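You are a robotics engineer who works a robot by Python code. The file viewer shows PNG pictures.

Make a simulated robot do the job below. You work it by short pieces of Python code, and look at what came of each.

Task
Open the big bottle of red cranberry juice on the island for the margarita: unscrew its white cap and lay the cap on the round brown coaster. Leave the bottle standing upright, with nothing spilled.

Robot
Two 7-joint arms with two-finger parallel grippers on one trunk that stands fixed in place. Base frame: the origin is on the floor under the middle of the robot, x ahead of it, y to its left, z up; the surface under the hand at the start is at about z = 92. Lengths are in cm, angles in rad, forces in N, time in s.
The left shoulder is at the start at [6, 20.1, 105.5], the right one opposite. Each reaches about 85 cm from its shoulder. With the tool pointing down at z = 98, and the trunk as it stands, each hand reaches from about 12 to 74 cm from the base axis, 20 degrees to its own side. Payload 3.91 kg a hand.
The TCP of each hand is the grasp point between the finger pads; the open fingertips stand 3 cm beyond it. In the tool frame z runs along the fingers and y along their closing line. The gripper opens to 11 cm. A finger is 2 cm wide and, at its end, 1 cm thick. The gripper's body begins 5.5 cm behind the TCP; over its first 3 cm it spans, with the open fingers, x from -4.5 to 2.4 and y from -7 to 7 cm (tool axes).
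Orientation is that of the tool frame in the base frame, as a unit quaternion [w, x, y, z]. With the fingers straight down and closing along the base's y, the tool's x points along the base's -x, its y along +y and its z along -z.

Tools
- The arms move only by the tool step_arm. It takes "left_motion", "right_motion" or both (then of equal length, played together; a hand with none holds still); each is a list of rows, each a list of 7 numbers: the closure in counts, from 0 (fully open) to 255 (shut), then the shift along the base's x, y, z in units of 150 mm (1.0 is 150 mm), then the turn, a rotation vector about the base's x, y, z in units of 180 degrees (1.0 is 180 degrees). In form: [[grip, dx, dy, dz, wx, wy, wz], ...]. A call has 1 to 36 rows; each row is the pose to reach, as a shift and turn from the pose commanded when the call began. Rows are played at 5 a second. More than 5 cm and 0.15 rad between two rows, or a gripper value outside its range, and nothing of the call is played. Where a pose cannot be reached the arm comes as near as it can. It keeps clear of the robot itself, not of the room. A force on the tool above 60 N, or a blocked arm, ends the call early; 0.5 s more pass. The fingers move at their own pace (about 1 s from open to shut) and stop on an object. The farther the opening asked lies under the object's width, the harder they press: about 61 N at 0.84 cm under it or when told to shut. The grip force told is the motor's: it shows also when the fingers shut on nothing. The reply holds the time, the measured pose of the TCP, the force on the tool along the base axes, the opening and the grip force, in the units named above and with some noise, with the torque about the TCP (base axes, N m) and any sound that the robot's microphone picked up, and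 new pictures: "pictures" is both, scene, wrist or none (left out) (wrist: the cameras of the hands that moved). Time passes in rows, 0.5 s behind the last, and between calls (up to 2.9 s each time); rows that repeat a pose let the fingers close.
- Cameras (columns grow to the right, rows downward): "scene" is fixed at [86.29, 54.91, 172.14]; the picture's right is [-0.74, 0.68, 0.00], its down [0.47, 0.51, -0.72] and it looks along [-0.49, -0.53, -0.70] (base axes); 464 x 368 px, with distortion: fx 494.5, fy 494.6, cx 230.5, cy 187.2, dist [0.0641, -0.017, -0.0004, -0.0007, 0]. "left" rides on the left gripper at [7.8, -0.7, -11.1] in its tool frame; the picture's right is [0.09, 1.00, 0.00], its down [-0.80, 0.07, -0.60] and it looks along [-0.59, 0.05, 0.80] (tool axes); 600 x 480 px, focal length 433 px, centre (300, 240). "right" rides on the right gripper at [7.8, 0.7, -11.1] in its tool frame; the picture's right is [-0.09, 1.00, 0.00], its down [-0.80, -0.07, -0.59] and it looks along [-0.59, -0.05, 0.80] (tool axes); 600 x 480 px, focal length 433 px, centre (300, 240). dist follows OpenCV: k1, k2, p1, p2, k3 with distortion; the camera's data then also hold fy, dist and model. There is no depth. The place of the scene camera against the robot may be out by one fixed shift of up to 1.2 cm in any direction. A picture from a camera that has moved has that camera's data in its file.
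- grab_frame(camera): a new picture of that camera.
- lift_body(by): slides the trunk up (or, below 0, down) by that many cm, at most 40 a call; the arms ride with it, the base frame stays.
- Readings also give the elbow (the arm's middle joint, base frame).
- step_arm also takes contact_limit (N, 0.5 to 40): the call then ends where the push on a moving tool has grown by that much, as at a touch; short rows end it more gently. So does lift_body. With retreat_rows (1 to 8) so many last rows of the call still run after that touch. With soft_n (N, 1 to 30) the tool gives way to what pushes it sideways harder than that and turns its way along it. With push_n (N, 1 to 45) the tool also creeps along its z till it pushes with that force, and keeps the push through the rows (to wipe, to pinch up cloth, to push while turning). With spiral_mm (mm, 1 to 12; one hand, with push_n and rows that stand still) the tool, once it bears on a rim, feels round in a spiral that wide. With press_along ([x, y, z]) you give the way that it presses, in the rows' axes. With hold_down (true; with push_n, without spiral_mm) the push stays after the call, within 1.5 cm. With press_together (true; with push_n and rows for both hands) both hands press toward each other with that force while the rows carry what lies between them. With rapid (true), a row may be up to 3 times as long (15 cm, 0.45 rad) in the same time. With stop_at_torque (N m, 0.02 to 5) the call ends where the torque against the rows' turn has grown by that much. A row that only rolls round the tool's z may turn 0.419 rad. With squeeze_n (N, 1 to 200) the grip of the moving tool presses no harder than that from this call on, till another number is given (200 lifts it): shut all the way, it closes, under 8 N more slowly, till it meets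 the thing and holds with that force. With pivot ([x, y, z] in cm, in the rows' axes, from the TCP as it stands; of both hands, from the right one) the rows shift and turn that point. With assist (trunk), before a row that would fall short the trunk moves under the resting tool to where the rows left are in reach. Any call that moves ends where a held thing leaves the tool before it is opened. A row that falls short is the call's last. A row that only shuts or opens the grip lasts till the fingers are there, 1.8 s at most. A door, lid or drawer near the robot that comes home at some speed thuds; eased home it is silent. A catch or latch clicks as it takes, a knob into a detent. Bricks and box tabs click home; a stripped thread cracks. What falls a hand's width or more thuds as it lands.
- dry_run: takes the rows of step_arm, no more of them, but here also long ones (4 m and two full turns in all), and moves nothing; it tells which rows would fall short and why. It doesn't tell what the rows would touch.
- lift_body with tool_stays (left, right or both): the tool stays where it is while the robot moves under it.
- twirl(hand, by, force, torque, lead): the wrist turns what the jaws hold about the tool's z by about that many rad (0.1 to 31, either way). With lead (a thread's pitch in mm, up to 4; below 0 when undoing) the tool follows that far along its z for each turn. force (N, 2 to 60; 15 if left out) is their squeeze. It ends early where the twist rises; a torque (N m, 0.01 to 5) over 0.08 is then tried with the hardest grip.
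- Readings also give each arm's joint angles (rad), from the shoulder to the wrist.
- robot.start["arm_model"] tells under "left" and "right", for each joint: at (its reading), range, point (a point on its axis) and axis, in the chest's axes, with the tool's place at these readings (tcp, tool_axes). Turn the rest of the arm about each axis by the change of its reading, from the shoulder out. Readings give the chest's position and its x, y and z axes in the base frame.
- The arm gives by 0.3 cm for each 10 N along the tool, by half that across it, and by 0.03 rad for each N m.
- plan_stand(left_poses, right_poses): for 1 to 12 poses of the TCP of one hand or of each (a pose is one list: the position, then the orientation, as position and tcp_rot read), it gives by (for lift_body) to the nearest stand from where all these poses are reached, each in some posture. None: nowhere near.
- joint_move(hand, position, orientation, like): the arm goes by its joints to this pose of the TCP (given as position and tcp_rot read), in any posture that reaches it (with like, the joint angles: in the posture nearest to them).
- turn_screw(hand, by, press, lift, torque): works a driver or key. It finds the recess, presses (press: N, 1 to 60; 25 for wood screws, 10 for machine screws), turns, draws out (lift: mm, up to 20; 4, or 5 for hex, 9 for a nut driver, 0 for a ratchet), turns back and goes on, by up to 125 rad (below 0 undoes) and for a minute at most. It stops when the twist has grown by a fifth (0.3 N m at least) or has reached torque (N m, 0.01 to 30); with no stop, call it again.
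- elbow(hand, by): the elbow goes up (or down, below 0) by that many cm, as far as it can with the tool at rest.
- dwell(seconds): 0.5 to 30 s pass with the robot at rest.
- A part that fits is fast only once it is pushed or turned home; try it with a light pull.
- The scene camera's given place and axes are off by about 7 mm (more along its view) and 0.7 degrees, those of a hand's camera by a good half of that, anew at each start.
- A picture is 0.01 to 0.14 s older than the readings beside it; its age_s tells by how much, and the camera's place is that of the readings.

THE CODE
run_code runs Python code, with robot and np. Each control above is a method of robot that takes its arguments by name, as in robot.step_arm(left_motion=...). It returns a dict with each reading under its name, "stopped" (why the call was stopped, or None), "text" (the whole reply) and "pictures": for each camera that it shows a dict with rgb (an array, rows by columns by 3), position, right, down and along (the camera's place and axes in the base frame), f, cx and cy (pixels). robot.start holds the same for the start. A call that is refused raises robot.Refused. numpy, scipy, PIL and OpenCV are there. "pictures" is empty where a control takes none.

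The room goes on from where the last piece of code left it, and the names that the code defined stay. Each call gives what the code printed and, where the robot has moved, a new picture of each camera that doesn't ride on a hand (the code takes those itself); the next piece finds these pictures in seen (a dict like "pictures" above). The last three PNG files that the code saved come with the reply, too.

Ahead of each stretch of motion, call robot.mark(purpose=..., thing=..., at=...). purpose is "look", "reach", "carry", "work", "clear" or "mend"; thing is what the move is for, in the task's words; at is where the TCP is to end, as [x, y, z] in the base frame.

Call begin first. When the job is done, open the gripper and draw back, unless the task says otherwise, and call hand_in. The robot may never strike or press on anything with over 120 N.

Request:
begin()

```text
The code runs in /workdir/runs/start0.
time_s: 0.0
left_position: [34.56, 28.12, 129.2]
left_tcp_rot: [0.0, 0.001, 1.0, 0.0]
left_ft_force: [0.3, -0.2, -0.1]
left_ft_torque: [-0.01, -0.04, -0.02]
left_grip_width: 11.02
left_gripper_force: 0.0
left_joint angles: [-0.038, 0.003, 0.229, 1.223, -0.37, 1.983, 0.129]
left_elbow: [6.25, 31.65, 137.32]
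right_position: [36.7, -8.66, 129.26]
right_tcp_rot: [-0.001, 0.0, 1.0, 0.0]
right_ft_force: [-0.2, -0.1, 0.5]
right_ft_torque: [-0.03, -0.01, 0.01]
right_grip_width: 10.99
right_gripper_force: 0.1
right_joint angles: [-0.518, 0.286, 0.265, 1.126, -0.347, 1.972, 0.684]
right_elbow: [14.15, -26.93, 137.3]
trunk travel left (down, up): [-49.9, 9.1]
chest position: [-0.0, 0.03, 105.55]
chest axes: [[1.0, 0.0, -0.0012], [0.0, 1.0, -0.0004], [0.0012, 0.0004, 1.0]]
at 0 s; pictures: scene
```

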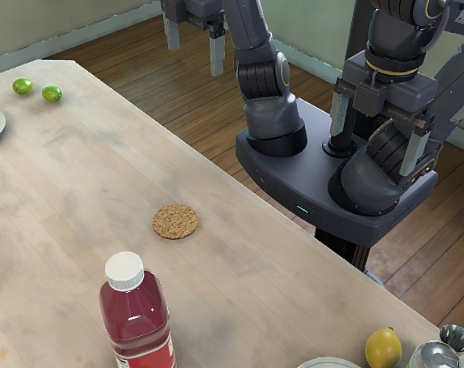

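```python
from PIL import Image
import cv2, json
print(robot.start.keys())
print(robot.start['arm_model'])
P={}
for c in ['scene','left','right']:
    r=robot.grab_frame(camera=c)
    p=r['pictures'][c]; P[c]=p
    print(c,{k:v for k,v in p.items() if k!='rgb'})
    im=Image.fromarray(p['rgb']); im=im.resize((im.width*2,im.height*2),Image.LANCZOS); im.save(c+'.png')
```

```text
dict_keys(['stopped', 'text', 'time_s', 'left_position', 'left_tcp_rot', 'left_ft_force', 'left_ft_torque', 'left_grip_width', 'left_gripper_force', 'left_joint angles', 'left_elbow', 'right_position', 'right_tcp_rot', 'right_ft_force', 'right_ft_torque', 'right_grip_width', 'right_gripper_force', 'right_joint angles', 'right_elbow', 'trunk travel left (down, up)', 'chest position', 'chest axes', 'pictures', 'arm_model'])
{'left': {'at': [-0.0384, 0.00332, 0.22829, 1.22417, -0.37036, 1.98339, 0.12828], 'range': [[-2.25147, 2.25147], [-1.46608, 2.05949], [-2.56563, 2.56563], [0.03491, 2.6529], [-2.86234, 2.86234], [-2.00713, 2.00713], [-3.00197, 3.00197]], 'point': [[5.89, 14.58, -15.08], [5.87, 20.1, 0.04], [5.9, 23.57, 9.56], [5.95, 31.67, 31.79], [15.02, 30.5, 35.81], [34.28, 28.0, 44.34], [34.29, 28.0, 37.34]], 'axis': [[-0.0011, 0.3425, 0.9395], [0.0388, 0.9388, -0.3422], [-0.0022, -0.3424, -0.9396], [0.2639, 0.906, -0.3308], [-0.908, 0.1176, -0.4022], [0.1282, 0.9917, 0.0006], [-0.0015, -0.0004, 1.0]], 'slides': [False, False, False, False, False, False, False], 'tcp': [34.31, 28.01, 23.84], 'tool_axes': [[-1.0, 0.0002, -0.0015], [0.0002, 1.0, 0.0004], [0.0015, 0.0004, -1.0]]}, 'right': {'at': [-0.51836, 0.28658, 0.26599, 1.12539, -0.34802, 1.9717, 0.68399], 'range': [[-2.25147, 2.25147], [-1.46608, 2.05949], [-2.56563, 2.56563], [0.03491, 2.6529], [-2.86234, 2.86234], [-2.00713, 2.00713], [-3.00197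, 3.00197]], 'point': [[5.89, -14.66, -15.1], [5.87, -20.18, 0.02], [8.35, -22.19, 9.65], [14.14, -26.87, 32.11], [21.26, -21.06, 36.01], [36.39, -8.72, 44.32], [36.4, -8.72, 37.32]], 'axis': [[0.0011, 0.3433, -0.9392], [-0.4958, 0.8159, 0.2976], [0.2445, -0.1977, 0.9493], [-0.6974, 0.6443, 0.3138], [0.7133, 0.5815, 0.3913], [-0.6319, 0.7751, -0.0001], [0.001, 0.0007, -1.0]], 'slides': [False, False, False, False, False, False, False], 'tcp': [36.41, -8.71, 23.82], 'tool_axes': [[-1.0, 0.0001, -0.001], [0.0001, 1.0, 0.0007], [0.001, 0.0007, -1.0]]}}
scene {'position': array([ 86.29,  54.91, 172.14]), 'right': array([-0.7374,  0.6755,  0.    ]), 'down': array([ 0.4698,  0.5129, -0.7184]), 'along': array([-0.4853, -0.5298, -0.6956]), 'f': 494.5, 'cx': 230.5, 'cy': 187.2, 'fy': 494.6, 'dist': array([ 0.0641, -0.017 , -0.0004, -0.0007,  0.    ]), 'model': 'radial', 'age_s': 0.1}
left {'position': array([ 26.79,  27.5 , 140.42]), 'right': array([-8.770e-02,  9.961e-01,  1.000e-04]), 'down': array([0.801 , 0.0705, 0.5944]), 'along': array([ 0.5921,  0.0522, -0.8042]), 'f': 433.0, 'cx': 300.0, 'cy': 240.0, 'age_s': 0.017}
right {'position': array([ 28.85,  -7.92, 140.49]), 'right': array([ 0.0878,  0.9961, -0.0011]), 'down': array([ 0.8011, -0.07  ,  0.5945]), 'along': array([ 0.5921, -0.0531, -0.8041]), 'f': 433.0, 'cx': 300.0, 'cy': 240.0, 'age_s': 0.034}
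at 0 s; pictures: scene.png, left.png, right.png
```

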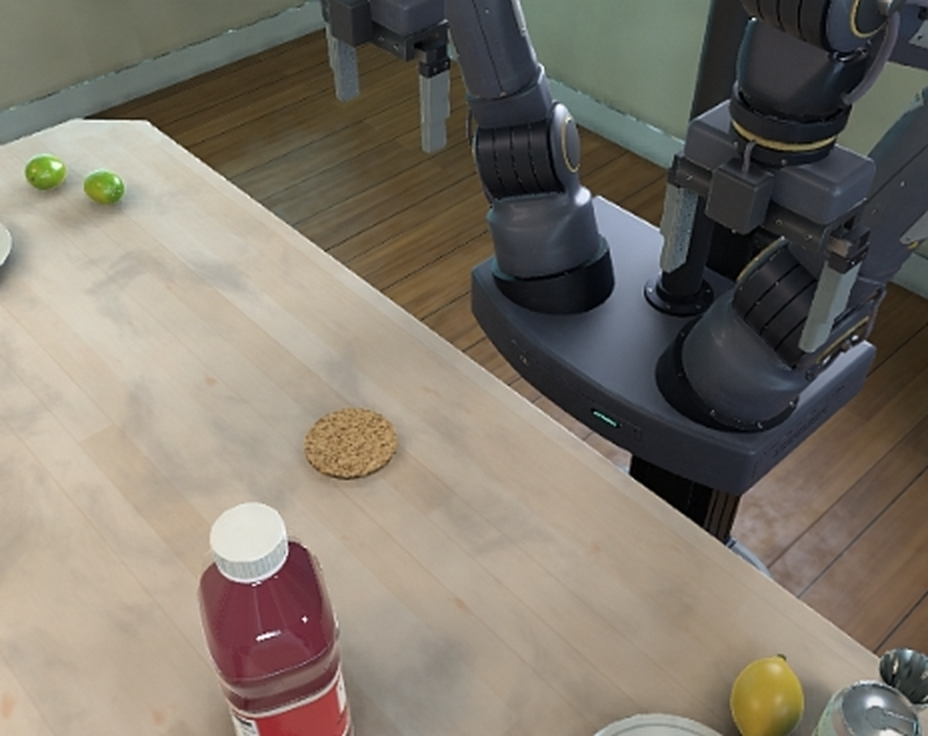

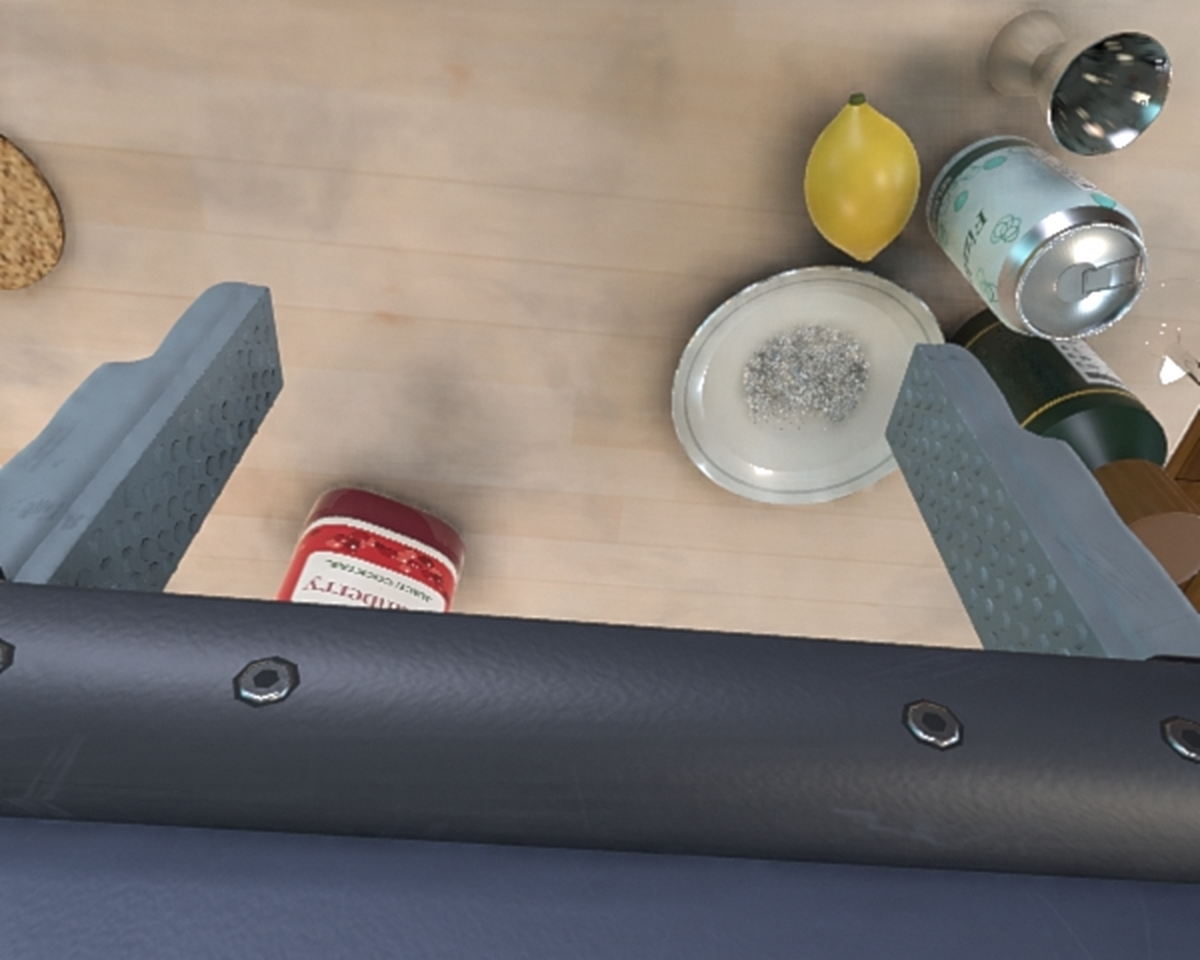

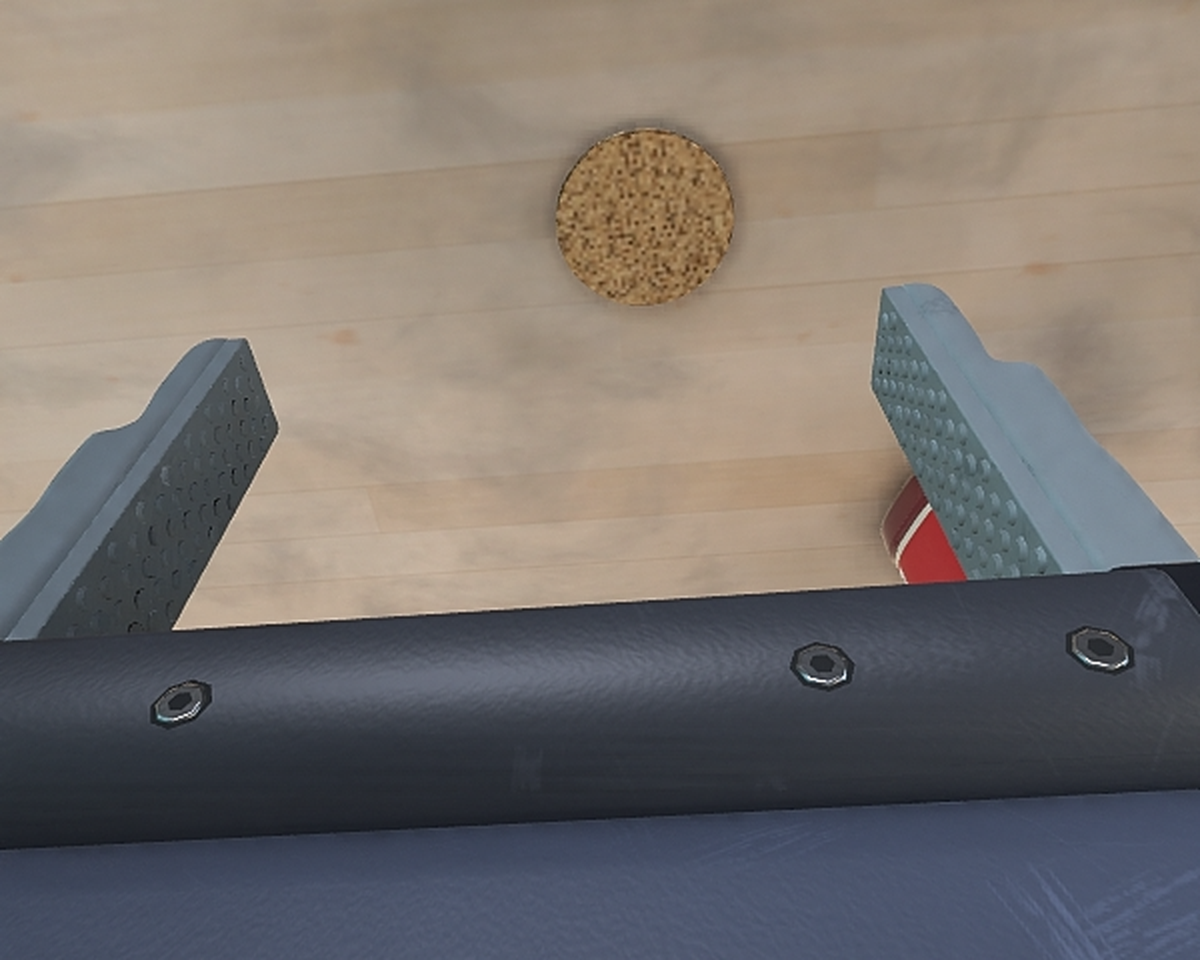

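```python
def ray(p,u,v):
    if 'dist' in p:
        K=np.array([[p['f'],0,p['cx']],[0,p['fy'],p['cy']],[0,0,1]])
        x,y=cv2.undistortPoints(np.array([[[u,v]]],float),K,np.array(p['dist']))[0,0]
    else: x=(u-p['cx'])/p['f']; y=(v-p['cy'])/p['f']
    d=np.array(p['along'])+x*np.array(p['right'])+y*np.array(p['down'])
    return np.array(p['position'],float),d/np.linalg.norm(d)
def onz(p,u,v,z):
    o,d=ray(p,u,v); return o+d*(z-o[2])/d[2]
def proj(p,X):
    X=np.atleast_2d(X)-np.array(p['position'])
    c=np.stack([X@p['right'],X@p['down'],X@p['along']],1)
    x=c[:,0]/c[:,2]; y=c[:,1]/c[:,2]
    if 'dist' in p:
        k1,k2,p1,p2,k3=p['dist']; r2=x*x+y*y; f=1+k1*r2+k2*r2*r2
        x,y=x*f+2*p1*x*y+p2*(r2+2*x*x),y*f+p1*(r2+2*y*y)+2*p2*x*y
    return np.stack([p['cx']+p['f']*x,p['cy']+p.get('fy',p['f'])*y],1)
def tri(*rs):
    A=np.zeros((3,3));b=np.zeros(3)
    for o,d in rs:
        M=np.eye(3)-np.outer(d,d);A+=M;b+=M@o
    X=np.linalg.solve(A,b)
    return X,[np.linalg.norm(np.cross(X-o,d)) for o,d in rs]
S,L,R=P['scene'],P['left'],P['right']
print('coaster',tri(ray(S,175.5,221),ray(R,322.5,108)))
for z in (92,92.5): print(onz(S,175.5,221,z),onz(R,322.5,108,z), onz(R,278,108,z),onz(R,367,108,z), onz(L,32,112,z))
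print('lemon',tri(ray(S,383.5,349),ray(L,431,90)))
for u,v in [(160,247),(175,244),(210,254),(230,268),(233,280)]: print('L',onz(L,u,v,92))
for u,v in [(457,238),(441,262),(442,275)]: print('R',onz(R,u,v,92))
for z in (112,114,116,118,120,122): print(z,onz(S,124,266,z), np.linalg.norm(onz(S,105,268,z)-onz(S,143,264,z)))
im=Image.fromarray(S['rgb']).crop((70,230,210,368));im.resize((im.width*7,im.height*7),Image.BICUBIC).save('a.png')
im=Image.fromarray(L['rgb']).crop((120,220,260,320));im.resize((im.width*7,im.height*7),Image.BICUBIC).save('b.png')
im=Image.fromarray(R['rgb']).crop((410,210,550,310));im.resize((im.width*7,im.height*7),Image.BICUBIC).save('c.png')
```

```text
coaster (array([46.22095491, -6.8263748 , 91.62876046]), [np.float64(0.14270795370293587), np.float64(0.1427079537029331)])
[46.32773827 -6.41557596 92.        ] [46.19354246 -6.93582724 92.        ] [ 45.75145335 -11.97383693  92.        ] [46.63553015 -1.89897339 92.        ] [47.02791057 -1.41267665 92.        ]
[46.57706608 -6.03296069 92.5       ] [46.01470618 -6.94597545 92.5       ] [ 45.57717563 -11.93203618  92.5       ] [46.45213636 -1.96105864 92.5       ] [46.8189276  -1.11411534 92.5       ]
lemon (array([39.79506067, 42.05589709, 95.15215879]), [np.float64(0.2137424098431693), np.float64(0.21374240984317466)])
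L [65.38623894 11.1253668  92.        ]
L [64.66681095 13.27194414 92.        ]
L [66.03333976 18.08976262 92.        ]
L [68.39986785 20.90682024 92.        ]
L [70.70987773 21.33408883 92.        ]
R [66.10659038 10.60488162 92.        ]
R [70.27182916  8.84608695 92.        ]
R [72.80394855  9.25440283 92.        ]
112 [ 67.5142341   10.84035204 112.        ] 5.5806992093897465
114 [ 68.13863603  12.30592064 114.        ] 5.395108946357167
116 [ 68.76303795  13.77148925 116.        ] 5.209518683324584
118 [ 69.38743988  15.23705785 118.        ] 5.023928420292001
120 [ 70.0118418   16.70262646 120.        ] 4.838338157259422
122 [ 70.63624373  18.16819506 122.        ] 4.652747894226842
at 0 s; pictures: a.png, b.png, c.png
```

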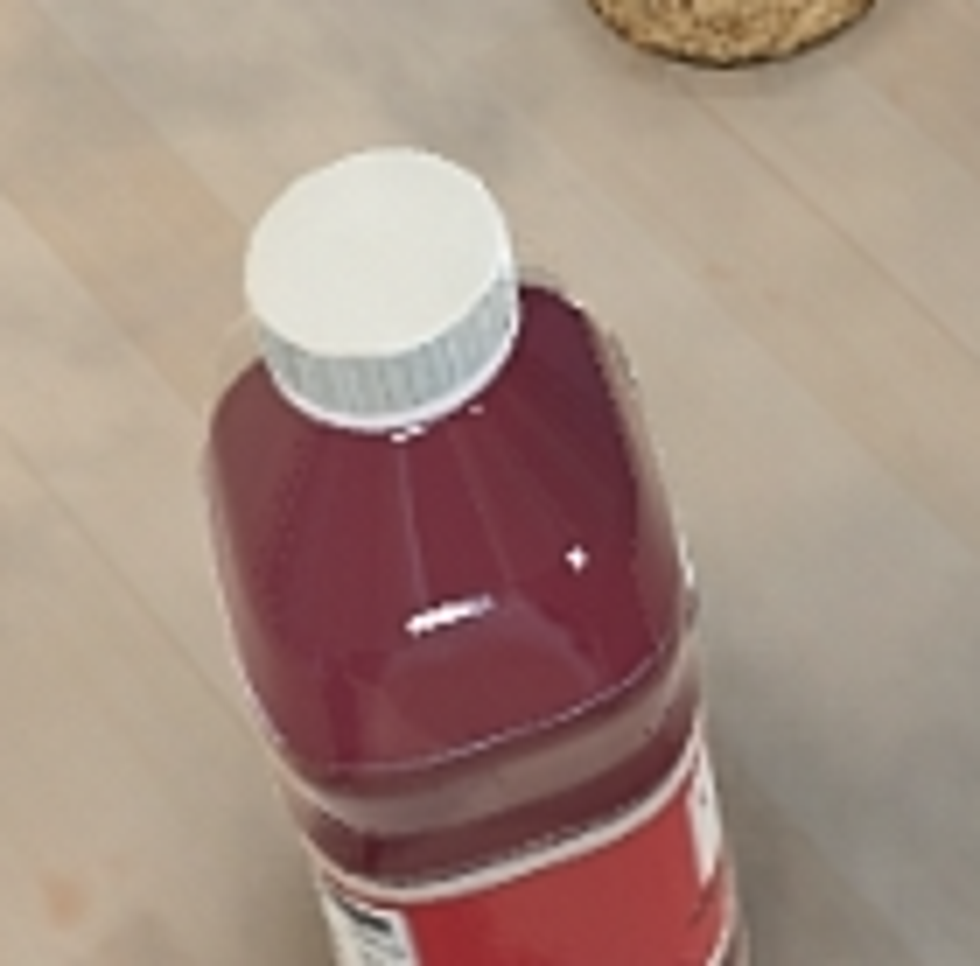

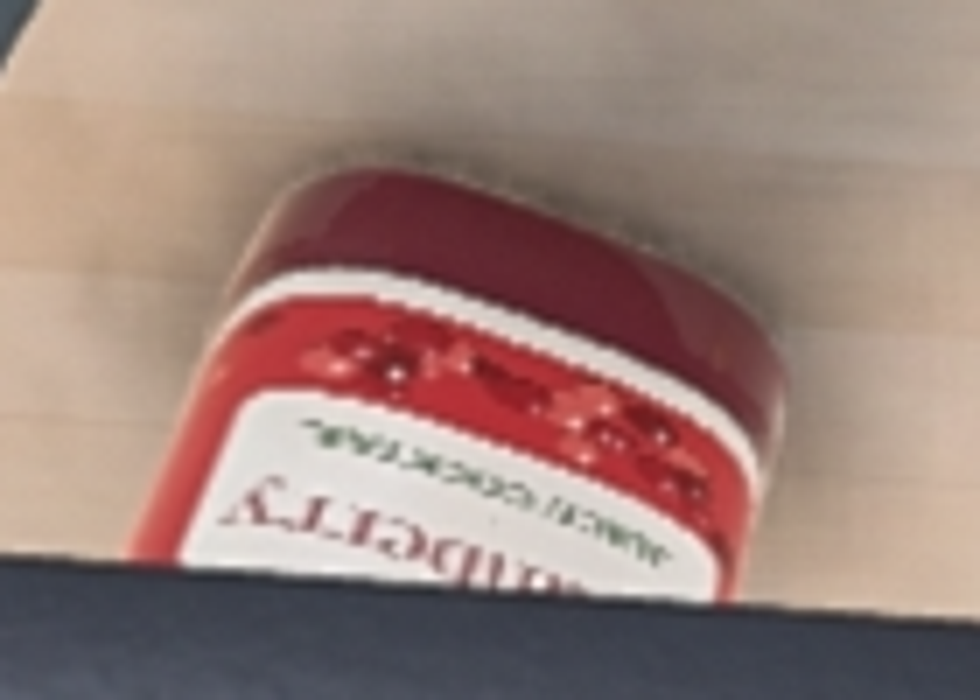

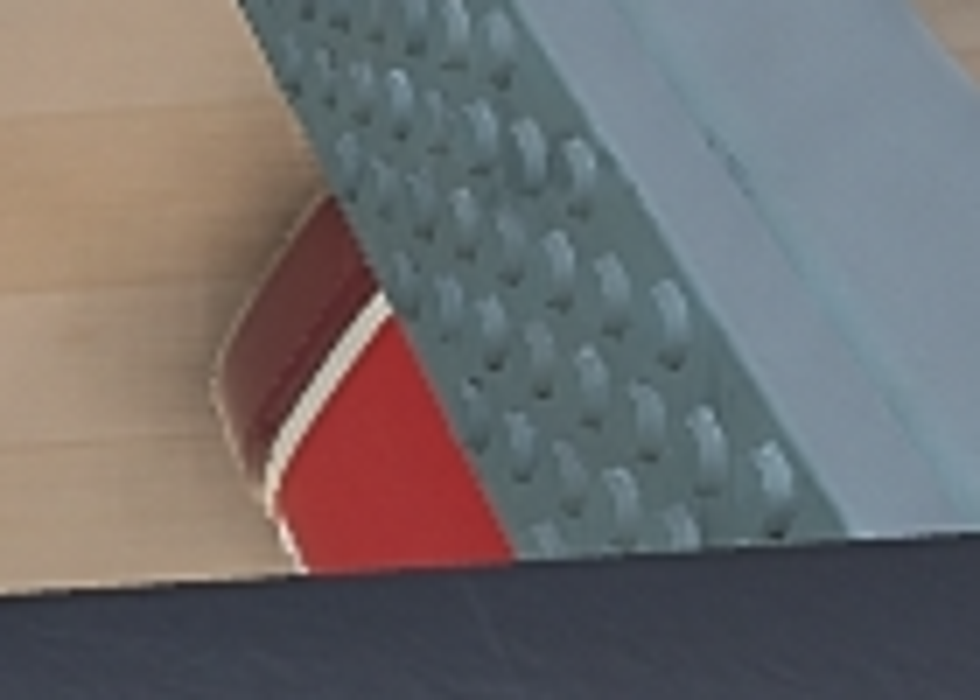

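```python
from scipy.optimize import least_squares
from scipy.spatial.transform import Rotation as Rot, Slerp
def sdf(q,x):
    cx,cy,yaw,a,b,r=x[:6]
    c,s=np.cos(yaw),np.sin(yaw)
    q=np.atleast_2d(q)
    dx=q[:,0]-cx;dy=q[:,1]-cy
    u=np.abs(c*dx+s*dy)-(b-r); v=np.abs(-s*dx+c*dy)-(a-r)
    return np.hypot(np.maximum(u,0),np.maximum(v,0))+np.minimum(np.maximum(u,v),0)-r
def cr(o,pts,k=7): return [(o[0]+(u+.5)/k-.5,o[1]+(v+.5)/k-.5) for u,v in pts]
Lb=cr((120,220),[(280,200),(340,163),(400,155),(500,178),(620,220),(720,265),(775,325)]);Ls=cr((120,220),[(128,550),(180,400),(742,600),(770,490)])
Rb=cr((410,210),[(325,190),(270,250),(225,325)]);Rs=cr((410,210),[(240,470),(295,570)])
Ss=cr((70,230),[(330,960),(288,830),(750,960),(708,720)])
def sil(p,uv,x):
    o,d=ray(p,*uv); t=np.linspace(5,110,4000); return sdf(o+t[:,None]*d,x).min()
def res(x,zt):
    r=[sdf(onz(L,*q,zt),x)[0] for q in Lb]+[sdf(onz(R,*q,zt),x)[0] for q in Rb]
    r+=[sil(L,q,x) for q in Ls]+[sil(R,q,x) for q in Rs]+[sil(S,q,x) for q in Ss]
    return r
for zt in (91.3,92,92.5):
    f=least_squares(res,[69.3,14.7,-.3,5.5,4.3,2.5],args=(zt,),diff_step=1e-3); print(zt,f.x.round(2),np.round(f.fun,2))
def quat(M):
    q=Rot.from_matrix(M).as_quat(); return [q[3],q[0],q[1],q[2]]
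for x in (69.3,66,65,64,62,60):
    print(x,robot.plan_stand(left_poses=[[x,15,119,0,0,1,0],[x,15,122,0,0,1,0]])['text'])
```

```text
91.3 [69.95 15.18 -0.29  5.58  4.44  2.67] [-0.23 -0.22  0.    0.16  0.   -0.31 -0.24 -0.26  0.19  0.33 -0.22 -0.02
  0.03  0.16  0.35  0.09 -0.13 -0.14  0.32  0.21]
92 [69.63 15.13 -0.35  5.72  4.64  3.15] [-0.36 -0.2  -0.01  0.17  0.16  0.   -0.05 -0.    0.34  0.37 -0.43 -0.23
 -0.04  0.1   0.41  0.15 -0.19 -0.2   0.06 -0.05]
92.5 [69.38 15.08 -0.4   5.76  4.74  3.17] [-0.46 -0.29 -0.08  0.18  0.31  0.22  0.06  0.21  0.49  0.42 -0.53 -0.33
 -0.07  0.07  0.4   0.14 -0.2  -0.21 -0.11 -0.22]
69.3 by: None
66 by: None
65 by: None
64 by: None
62 by: None
60 by: None
at 0 s; pictures: scene
```

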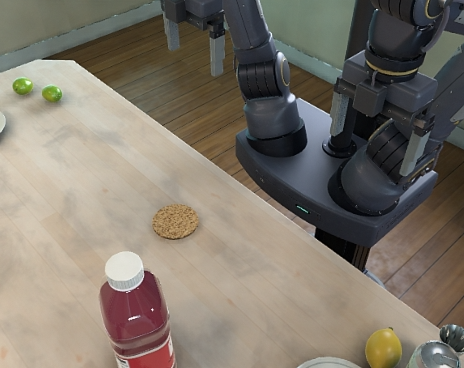

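```python
for x in (58,56,54,52,50):
    print(x,robot.plan_stand(left_poses=[[x,15,119,0,0,1,0],[x,15,122,0,0,1,0]])['text'])
st=robot.start
def Rq(q): return Rot.from_quat([q[1],q[2],q[3],q[0]])
cmd={h:[np.array(st[h+'_position'],float),Rq(st[h+'_tcp_rot'])] for h in ('left','right')}
def row(h,g,p,Rt):
    p0,R0=cmd[h]
    return [float(g)]+list(map(float,(np.array(p)-p0)/15))+list(map(float,(Rt*R0.inv()).as_rotvec()/np.pi))
Rdown=Rq([0,0,1,0])
for x in (69.6,65,60,56,54):
    print(x,robot.dry_run(left_motion=[row('left',0,[x,15,122],Rdown),row('left',0,[x,15,119],Rdown)])['text'])
def side(yaw,pitch=0,up=True):
    z=np.array([np.cos(yaw)*np.cos(pitch),np.sin(yaw)*np.cos(pitch),-np.sin(pitch)])
    x=np.array([0,0,1.])-z*z[2];x/=np.linalg.norm(x)
    if not up:x=-x
    return Rot.from_matrix(np.stack([x,np.cross(z,x),z],1))
yaw=np.pi/2-0.3
for pitch in (0,0.3,0.6):
  for up in (True,False):
    Rs_=side(yaw,pitch,up); z=Rs_.as_matrix()[:,2]
    g=np.array([69.7,15.1,102])-z*1.0
    print(pitch,up,np.degrees((Rs_*cmd['right'][1].inv()).magnitude()),robot.dry_run(right_motion=[row('right',0,g-z*12,Rs_),row('right',0,g,Rs_)])['text'])
    print(robot.plan_stand(right_poses=[list(g-z*12)+quat(Rs_.as_matrix()),list(g)+quat(Rs_.as_matrix())])['text'])
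```

```text
58 by: None
56 by: None
54 by: 0.0
52 by: 0.0
50 by: 0.0
69.6 left hand would fall short: row 1, 2 (row 1: joint 6 at its end (1 is at the shoulder); short by 14.9 cm and 0.0 rad; no clear posture reaches the last pose from here; with assist the robot looks for a place from which the rows are in reach)
65 left hand would fall short: row 1, 2 (row 1: joint 6 at its end (1 is at the shoulder); short by 8.6 cm and 0.0 rad; no clear posture reaches the last pose from here; it does with the tool turned by [0.0, -0.524, 0.0] rad about the base axes; with assist the robot looks for a place from which the rows are in reach)
60 left hand would fall short: row 1 (row 1: joint 6 at its end (1 is at the shoulder); short by 1.4 cm and 0.017 rad; another posture of the arm reaches the last pose; with assist the robot looks for a place from which the rows are in reach)
56 every row is in reach
54 every row is in reach
0 True 130.31997465061846 every row is in reach
by: 0.0
0 False 110.70371005737803 every row is in reach
by: 0.0
0.3 True 122.8876384735424 every row is in reach
by: 0.0
0.3 False 99.32600644724285 every row is in reach
by: 0.0
0.6 True 116.63399052431879 every row is in reach
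by: None
0.6 False 89.28705016913176 every row is in reach
by: None
at 0 s; pictures: scene
```

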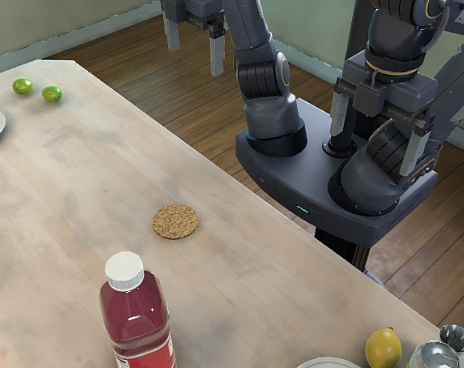

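```python
def ease(n,a=0.25):
    t=np.linspace(0,1,2001); v=np.clip(np.minimum(t,1-t)/a,0,1); v=0.5-0.5*np.cos(np.pi*v)
    s=np.cumsum(v); s=(s-s[0])/(s[-1]-s[0]); return np.interp(np.arange(1,n+1)/n,t,s)
def bez(pts,s):
    pts=[np.array(p,float) for p in pts]
    while len(pts)>1: pts=[(1-s)*a+s*b for a,b in zip(pts[:-1],pts[1:])]
    return pts[0]
def path(h,pts,Rt,n,g,g0=None,a=0.25,start=None):
    p0,R0=start if start is not None else cmd[h]
    Rt=R0 if Rt is None else Rt
    rv=(Rt*R0.inv()).as_rotvec(); g0=g if g0 is None else g0
    u=np.linspace(0,1,400); B=np.array([bez([p0]+list(pts),s) for s in u]); l=np.r_[0,np.cumsum(np.linalg.norm(np.diff(B,axis=0),axis=1))]+u*1e-9
    return [(g0+(g-g0)*s,bez([p0]+list(pts),np.interp(s*l[-1],l,u)),Rot.from_rotvec(rv*s)*R0) for s in ease(n,a)]
def rows(h,pl): return [row(h,*q) for q in pl]
def go(left=None,right=None,dry=False,**kw):
    a={}
    if left: a['left_motion']=rows('left',left)
    if right: a['right_motion']=rows('right',right)
    if dry: return robot.dry_run(**a)['text']
    r=robot.step_arm(**a,**kw)
    for h,pl in (('left',left),('right',right)):
        if pl:
            cmd[h]=[pl[-1][1],pl[-1][2]] if not r['stopped'] else [np.array(r[h+'_position'],float),Rq(r[h+'_tcp_rot'])]
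    print(r['text']); return r
def show(p,name,k=2,box=None):
    im=Image.fromarray(p['rgb'])
    if box: im=im.crop(box)
    im.resize((im.width*k,im.height*k),Image.BICUBIC).save(name)
B0=np.array([69.8,15.15]); yawB=-0.31
Rg=side(np.pi/2+yawB,0.1); zg=Rg.as_matrix()[:,2]
pre=np.r_[B0,103.5]-zg*14
pl=path('right',[pre-zg*8+[-2,0,3],pre],Rg,22,0)
t=go(right=pl,dry=True);print(t)
if 'every row' in t:
    robot.mark(purpose='reach',thing='bottle of cranberry juice',at=list(map(float,pre)))
    r=go(right=pl,pictures='wrist'); R1=r['pictures']['right']; show(R1,'right.png'); r1=r
```

```text
every row is in reach
time_s: 5.3
left_position: [34.55, 28.16, 129.23]
left_tcp_rot: [0.0, 0.001, 1.0, 0.0]
left_ft_force: [-0.4, 1.5, 0.2]
left_ft_torque: [0.03, 0.01, 0.0]
left_grip_width: 11.02
left_gripper_force: 0.1
left_joint angles: [-0.038, 0.0, 0.229, 1.223, -0.37, 1.986, 0.127]
left_elbow: [5.87, 31.78, 137.3]
right_position: [65.45, 1.83, 104.93]
right_tcp_rot: [-0.396, 0.599, 0.438, 0.54]
right_ft_force: [-0.4, 0.6, 0.8]
right_ft_torque: [-0.03, 0.02, -0.02]
right_grip_width: 10.99
right_gripper_force: 0.1
right_joint angles: [0.133, 0.997, 0.344, 1.23, 1.145, 0.848, 1.023]
right_elbow: [34.31, -29.81, 121.59]
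right joints allow a turn about the tool's z of: [1.92, -5.236]
trunk travel left (down, up): [-49.9, 9.1]
chest position: [0.18, 0.06, 105.48]
chest axes: [[1.0, 0.0, -0.0019], [0.0, 1.0, -0.0003], [0.0019, 0.0003, 1.0]]
at 5 s; pictures: scene, right.png
```

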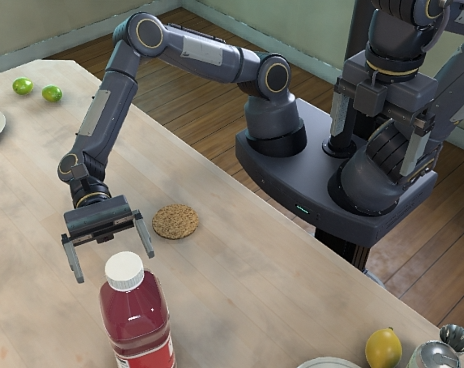

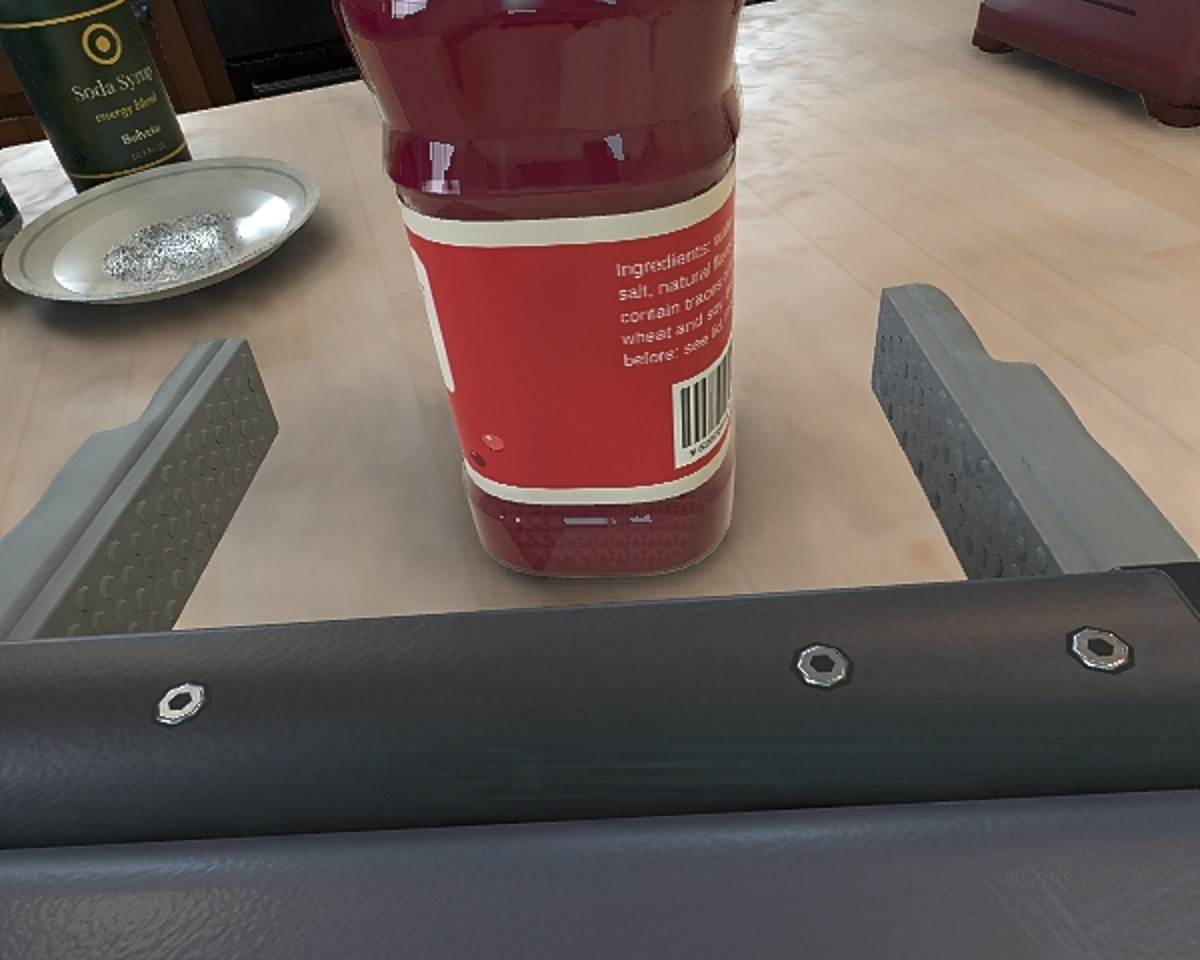

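```python
def toolpts(r,h,pts): return np.array(r[h+'_position'])+Rq(r[h+'_tcp_rot']).apply(pts)
tips=[[1,-5.5,3],[-1,-5.5,3],[1,5.5,3],[-1,5.5,3]]
print(proj(R1,toolpts(r1,'right',tips))*2)
print(proj(L,toolpts(st,'left',tips))*2)
S1=seen['scene'];print(proj(S1,toolpts(r1,'right',tips)))
R1b=cr((0,0),[(483,548),(510,570),(560,577),(620,577),(670,572),(705,558),(727,535)],2)
R1s=cr((0,0),[(402,215),(430,335),(462,455),(736,180),(733,300),(731,420)],2)
def res2(x):
    zt=x[6]
    return res(x,zt)+[2*sdf(onz(R1,*q,zt),x)[0] for q in R1b]+[2*sil(R1,q,x) for q in R1s]
f=least_squares(res2,[69.8,15.1,-.3,5.5,4.4,2.7,91.8],diff_step=1e-3); print(f.x.round(2),np.round(f.fun,2)); xb=f.x
print([onz(R1,*q,xb[6]).round(1)[:2] for q in R1b])
def outline(x,z,n=80):
    cx,cy,yaw,a,b,r=x[:6];t=np.linspace(0,2*np.pi,n)+.01
    u=np.sign(np.cos(t))*(b-r)+r*np.cos(t);v=np.sign(np.sin(t))*(a-r)+r*np.sin(t)
    return np.stack([cx+u*np.cos(yaw)-v*np.sin(yaw),cy+u*np.sin(yaw)+v*np.cos(yaw),0*t+z],1)
def over(p,name,curves,k=2,box=None):
    im=cv2.resize(np.array(p['rgb']),None,fx=k,fy=k,interpolation=cv2.INTER_CUBIC)
    for c in curves:
        q=(proj(p,c)+.5)*k-.5; cv2.polylines(im,[np.round(q*16).astype(np.int32)],False,(0,255,0),1,cv2.LINE_AA,4)
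    im=Image.fromarray(im)
    if box: im=im.crop([b*k for b in box])
    im.save(name)
cv=[outline(xb,z) for z in (xb[6],100,105,110)]
over(R1,'a.png',cv,4,(140,0,440,310));over(S1,'b.png',cv,6,(40,190,220,368));over(L,'c.png',cv,7,(120,220,260,320))
```

```text
[[306.94459533 340.31048454]
 [336.4701512  431.58229129]
 [918.45333089 289.86791152]
 [904.85406179 387.9718764 ]]
[[288.96802062 287.08307033]
 [301.97655464 385.78704337]
 [902.13266324 337.81937673]
 [871.87084642 429.56154177]]
[[146.7892726  252.65506615]
 [147.77276873 259.03048035]
 [ 81.4108369  275.58634275]
 [ 83.636457   281.82978723]]
[69.01 15.28 -0.44  5.65  4.4   2.79 92.64] [-0.33 -0.35 -0.17  0.16  0.37  0.32  0.01  0.49  0.72  0.67 -0.43 -0.22
 -0.12  0.01  0.92  0.66  0.43  0.42 -0.12 -0.23  0.26  0.15 -0.01 -0.17
 -0.48 -0.4  -0.21 -0.19 -0.02 -0.05 -0.17 -0.23 -0.25]
[array([63.5, 13. ]), array([64.1, 11.6]), array([65.5, 10.7]), array([67.4,  9.9]), array([68.9,  9.5]), array([70.2,  9.6]), array([71.3, 10.3])]
at 5 s; pictures: a.png, b.png, c.png
```

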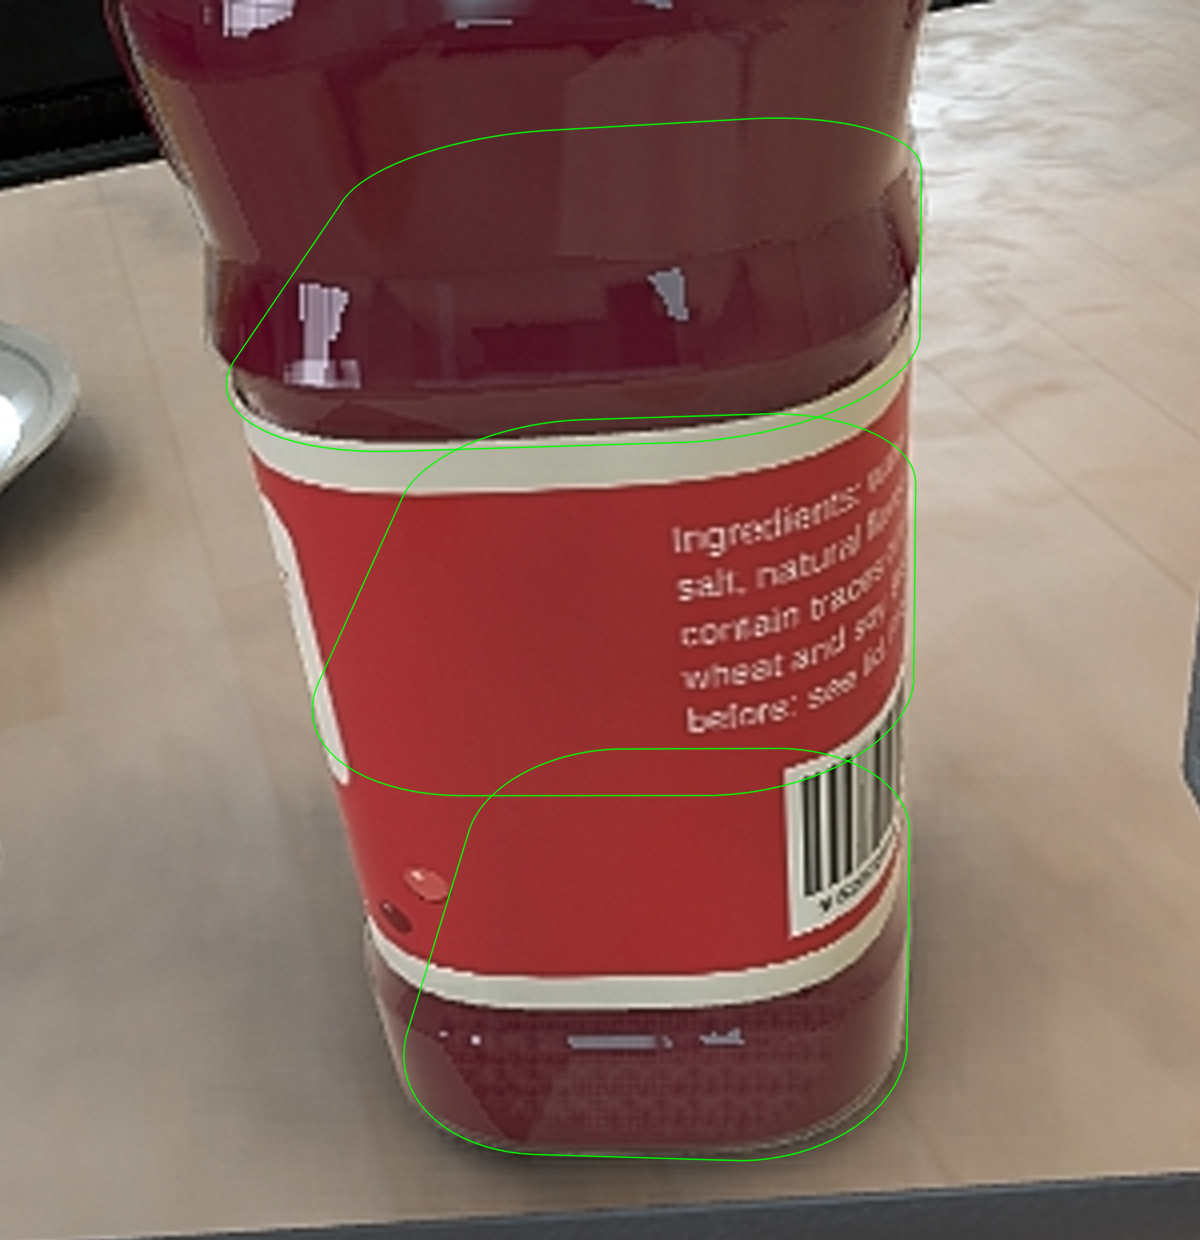

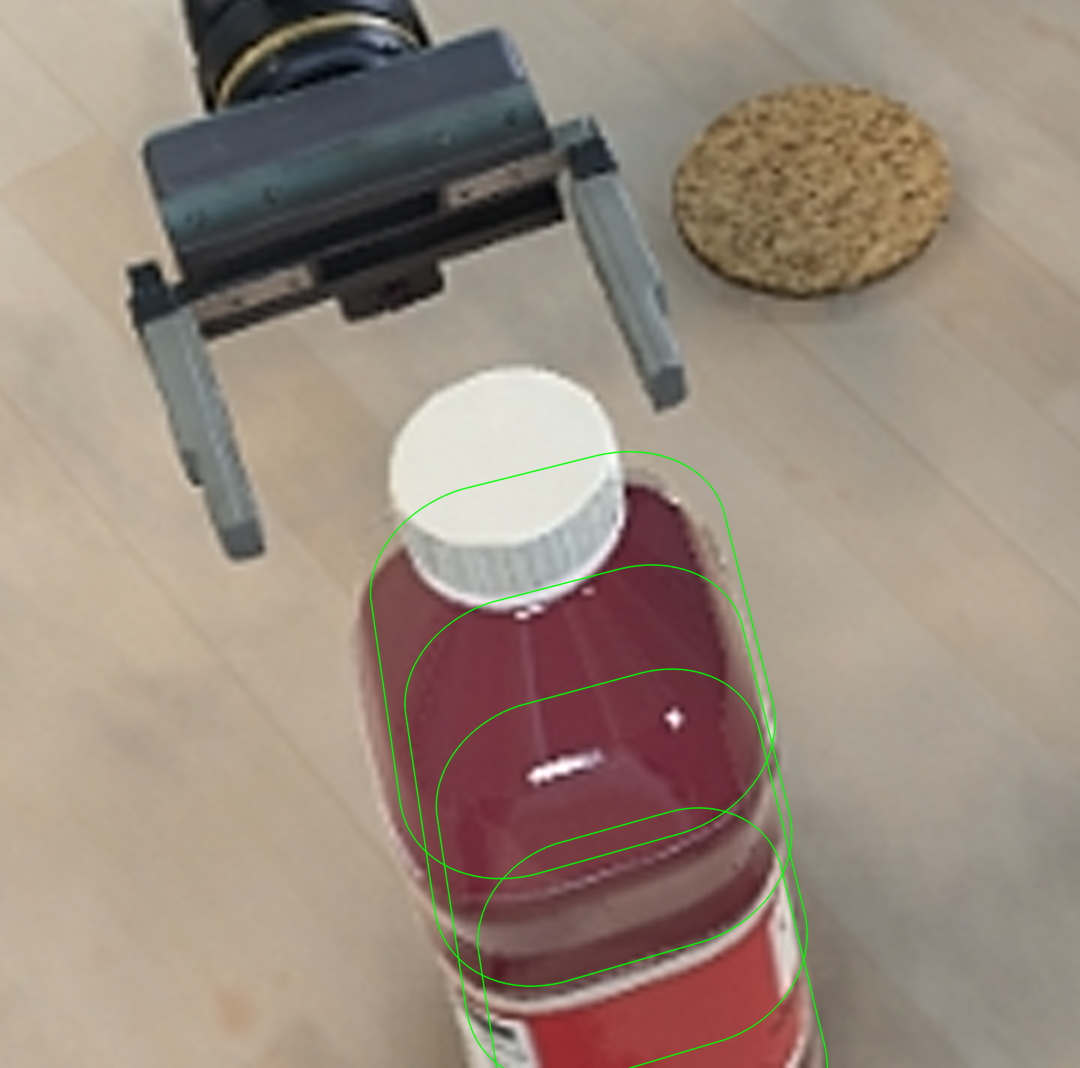

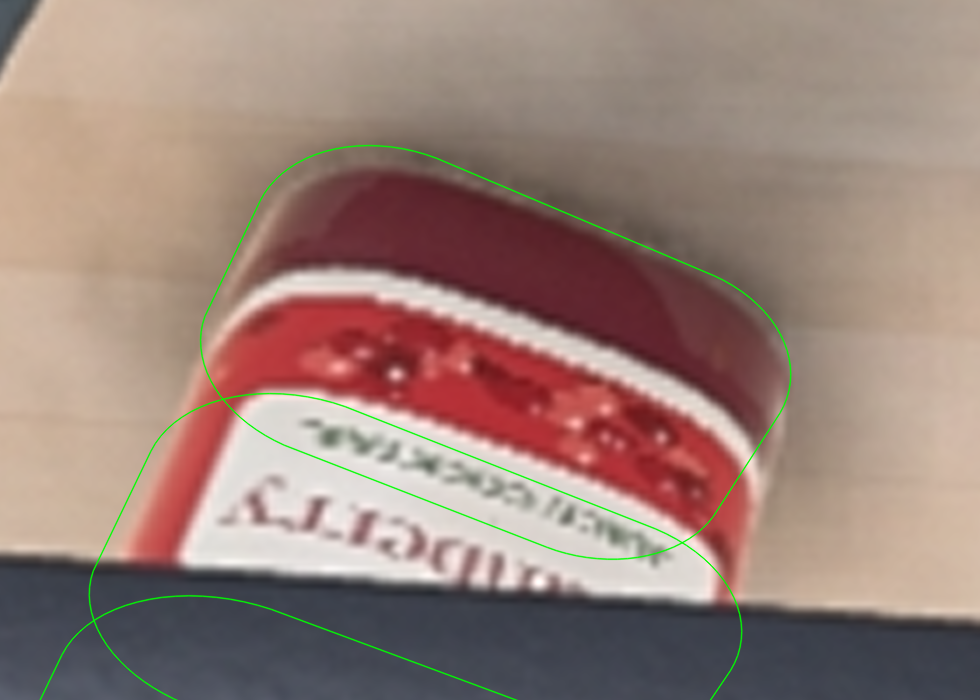

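```python
def tiles(items,name,w=40,k=8,cols=4):
    ims=[]
    for p,(u,v) in items:
        u0,v0=int(u-w/2),int(v-w/2)
        im=np.array(Image.fromarray(p['rgb']).crop((u0,v0,u0+w,v0+w)).resize((w*k,w*k),Image.BICUBIC))
        c=(int((u-u0+.5)*k),int((v-v0+.5)*k)); cv2.drawMarker(im,c,(255,0,0),cv2.MARKER_CROSS,10,1)
        cv2.putText(im,'%.1f %.1f'%(u,v),(3,14),0,.5,(0,255,0),1); im[:,-1]=0; im[-1]=0; ims.append(im)
    while len(ims)%cols: ims.append(ims[0]*0)
    Image.fromarray(np.vstack([np.hstack(ims[i:i+cols]) for i in range(0,len(ims),cols)])).save(name)
Rt_=cr((0,0),[(245,339),(279,428),(882,289),(872,385)],2); Lt_=cr((0,0),[(270,288),(284,383),(917,346),(886,433)],2)
St_=cr((40,190),[(646,376),(655,412),(253,517),(266,552)],6)
tiles([(R1,q) for q in Rt_]+[(L,q) for q in Lt_]+[(S1,q) for q in St_],'a.png')
K=[[(R,(170,168.5)),(S,(105.3,190.3))],[(R,(521,134.5)),(L,(193.5,159)),(S,(230.5,301.5))],[(R1,(462.5,277.5)),(S,(79,358.3))],[(L,(229,36.5)),(S,(297,274.3))]]
for k_ in K: print([onz(p,*q,92).round(1) for p,q in k_])
tiles([i for k_ in K for i in k_],'b.png',w=64,k=5)
```

```text
[array([ 52.2, -26.2,  92. ]), array([ 52.3, -24.9,  92. ])]
[array([51.4, 16.2, 92. ]), array([51.3, 16.6, 92. ]), array([51.2, 16.6, 92. ])]
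[array([77.1,  7.4, 92. ]), array([77.6,  7.3, 92. ])]
[array([37.1, 21.1, 92. ]), array([37.4, 20.9, 92. ])]
at 5 s; pictures: a.png, b.png
```

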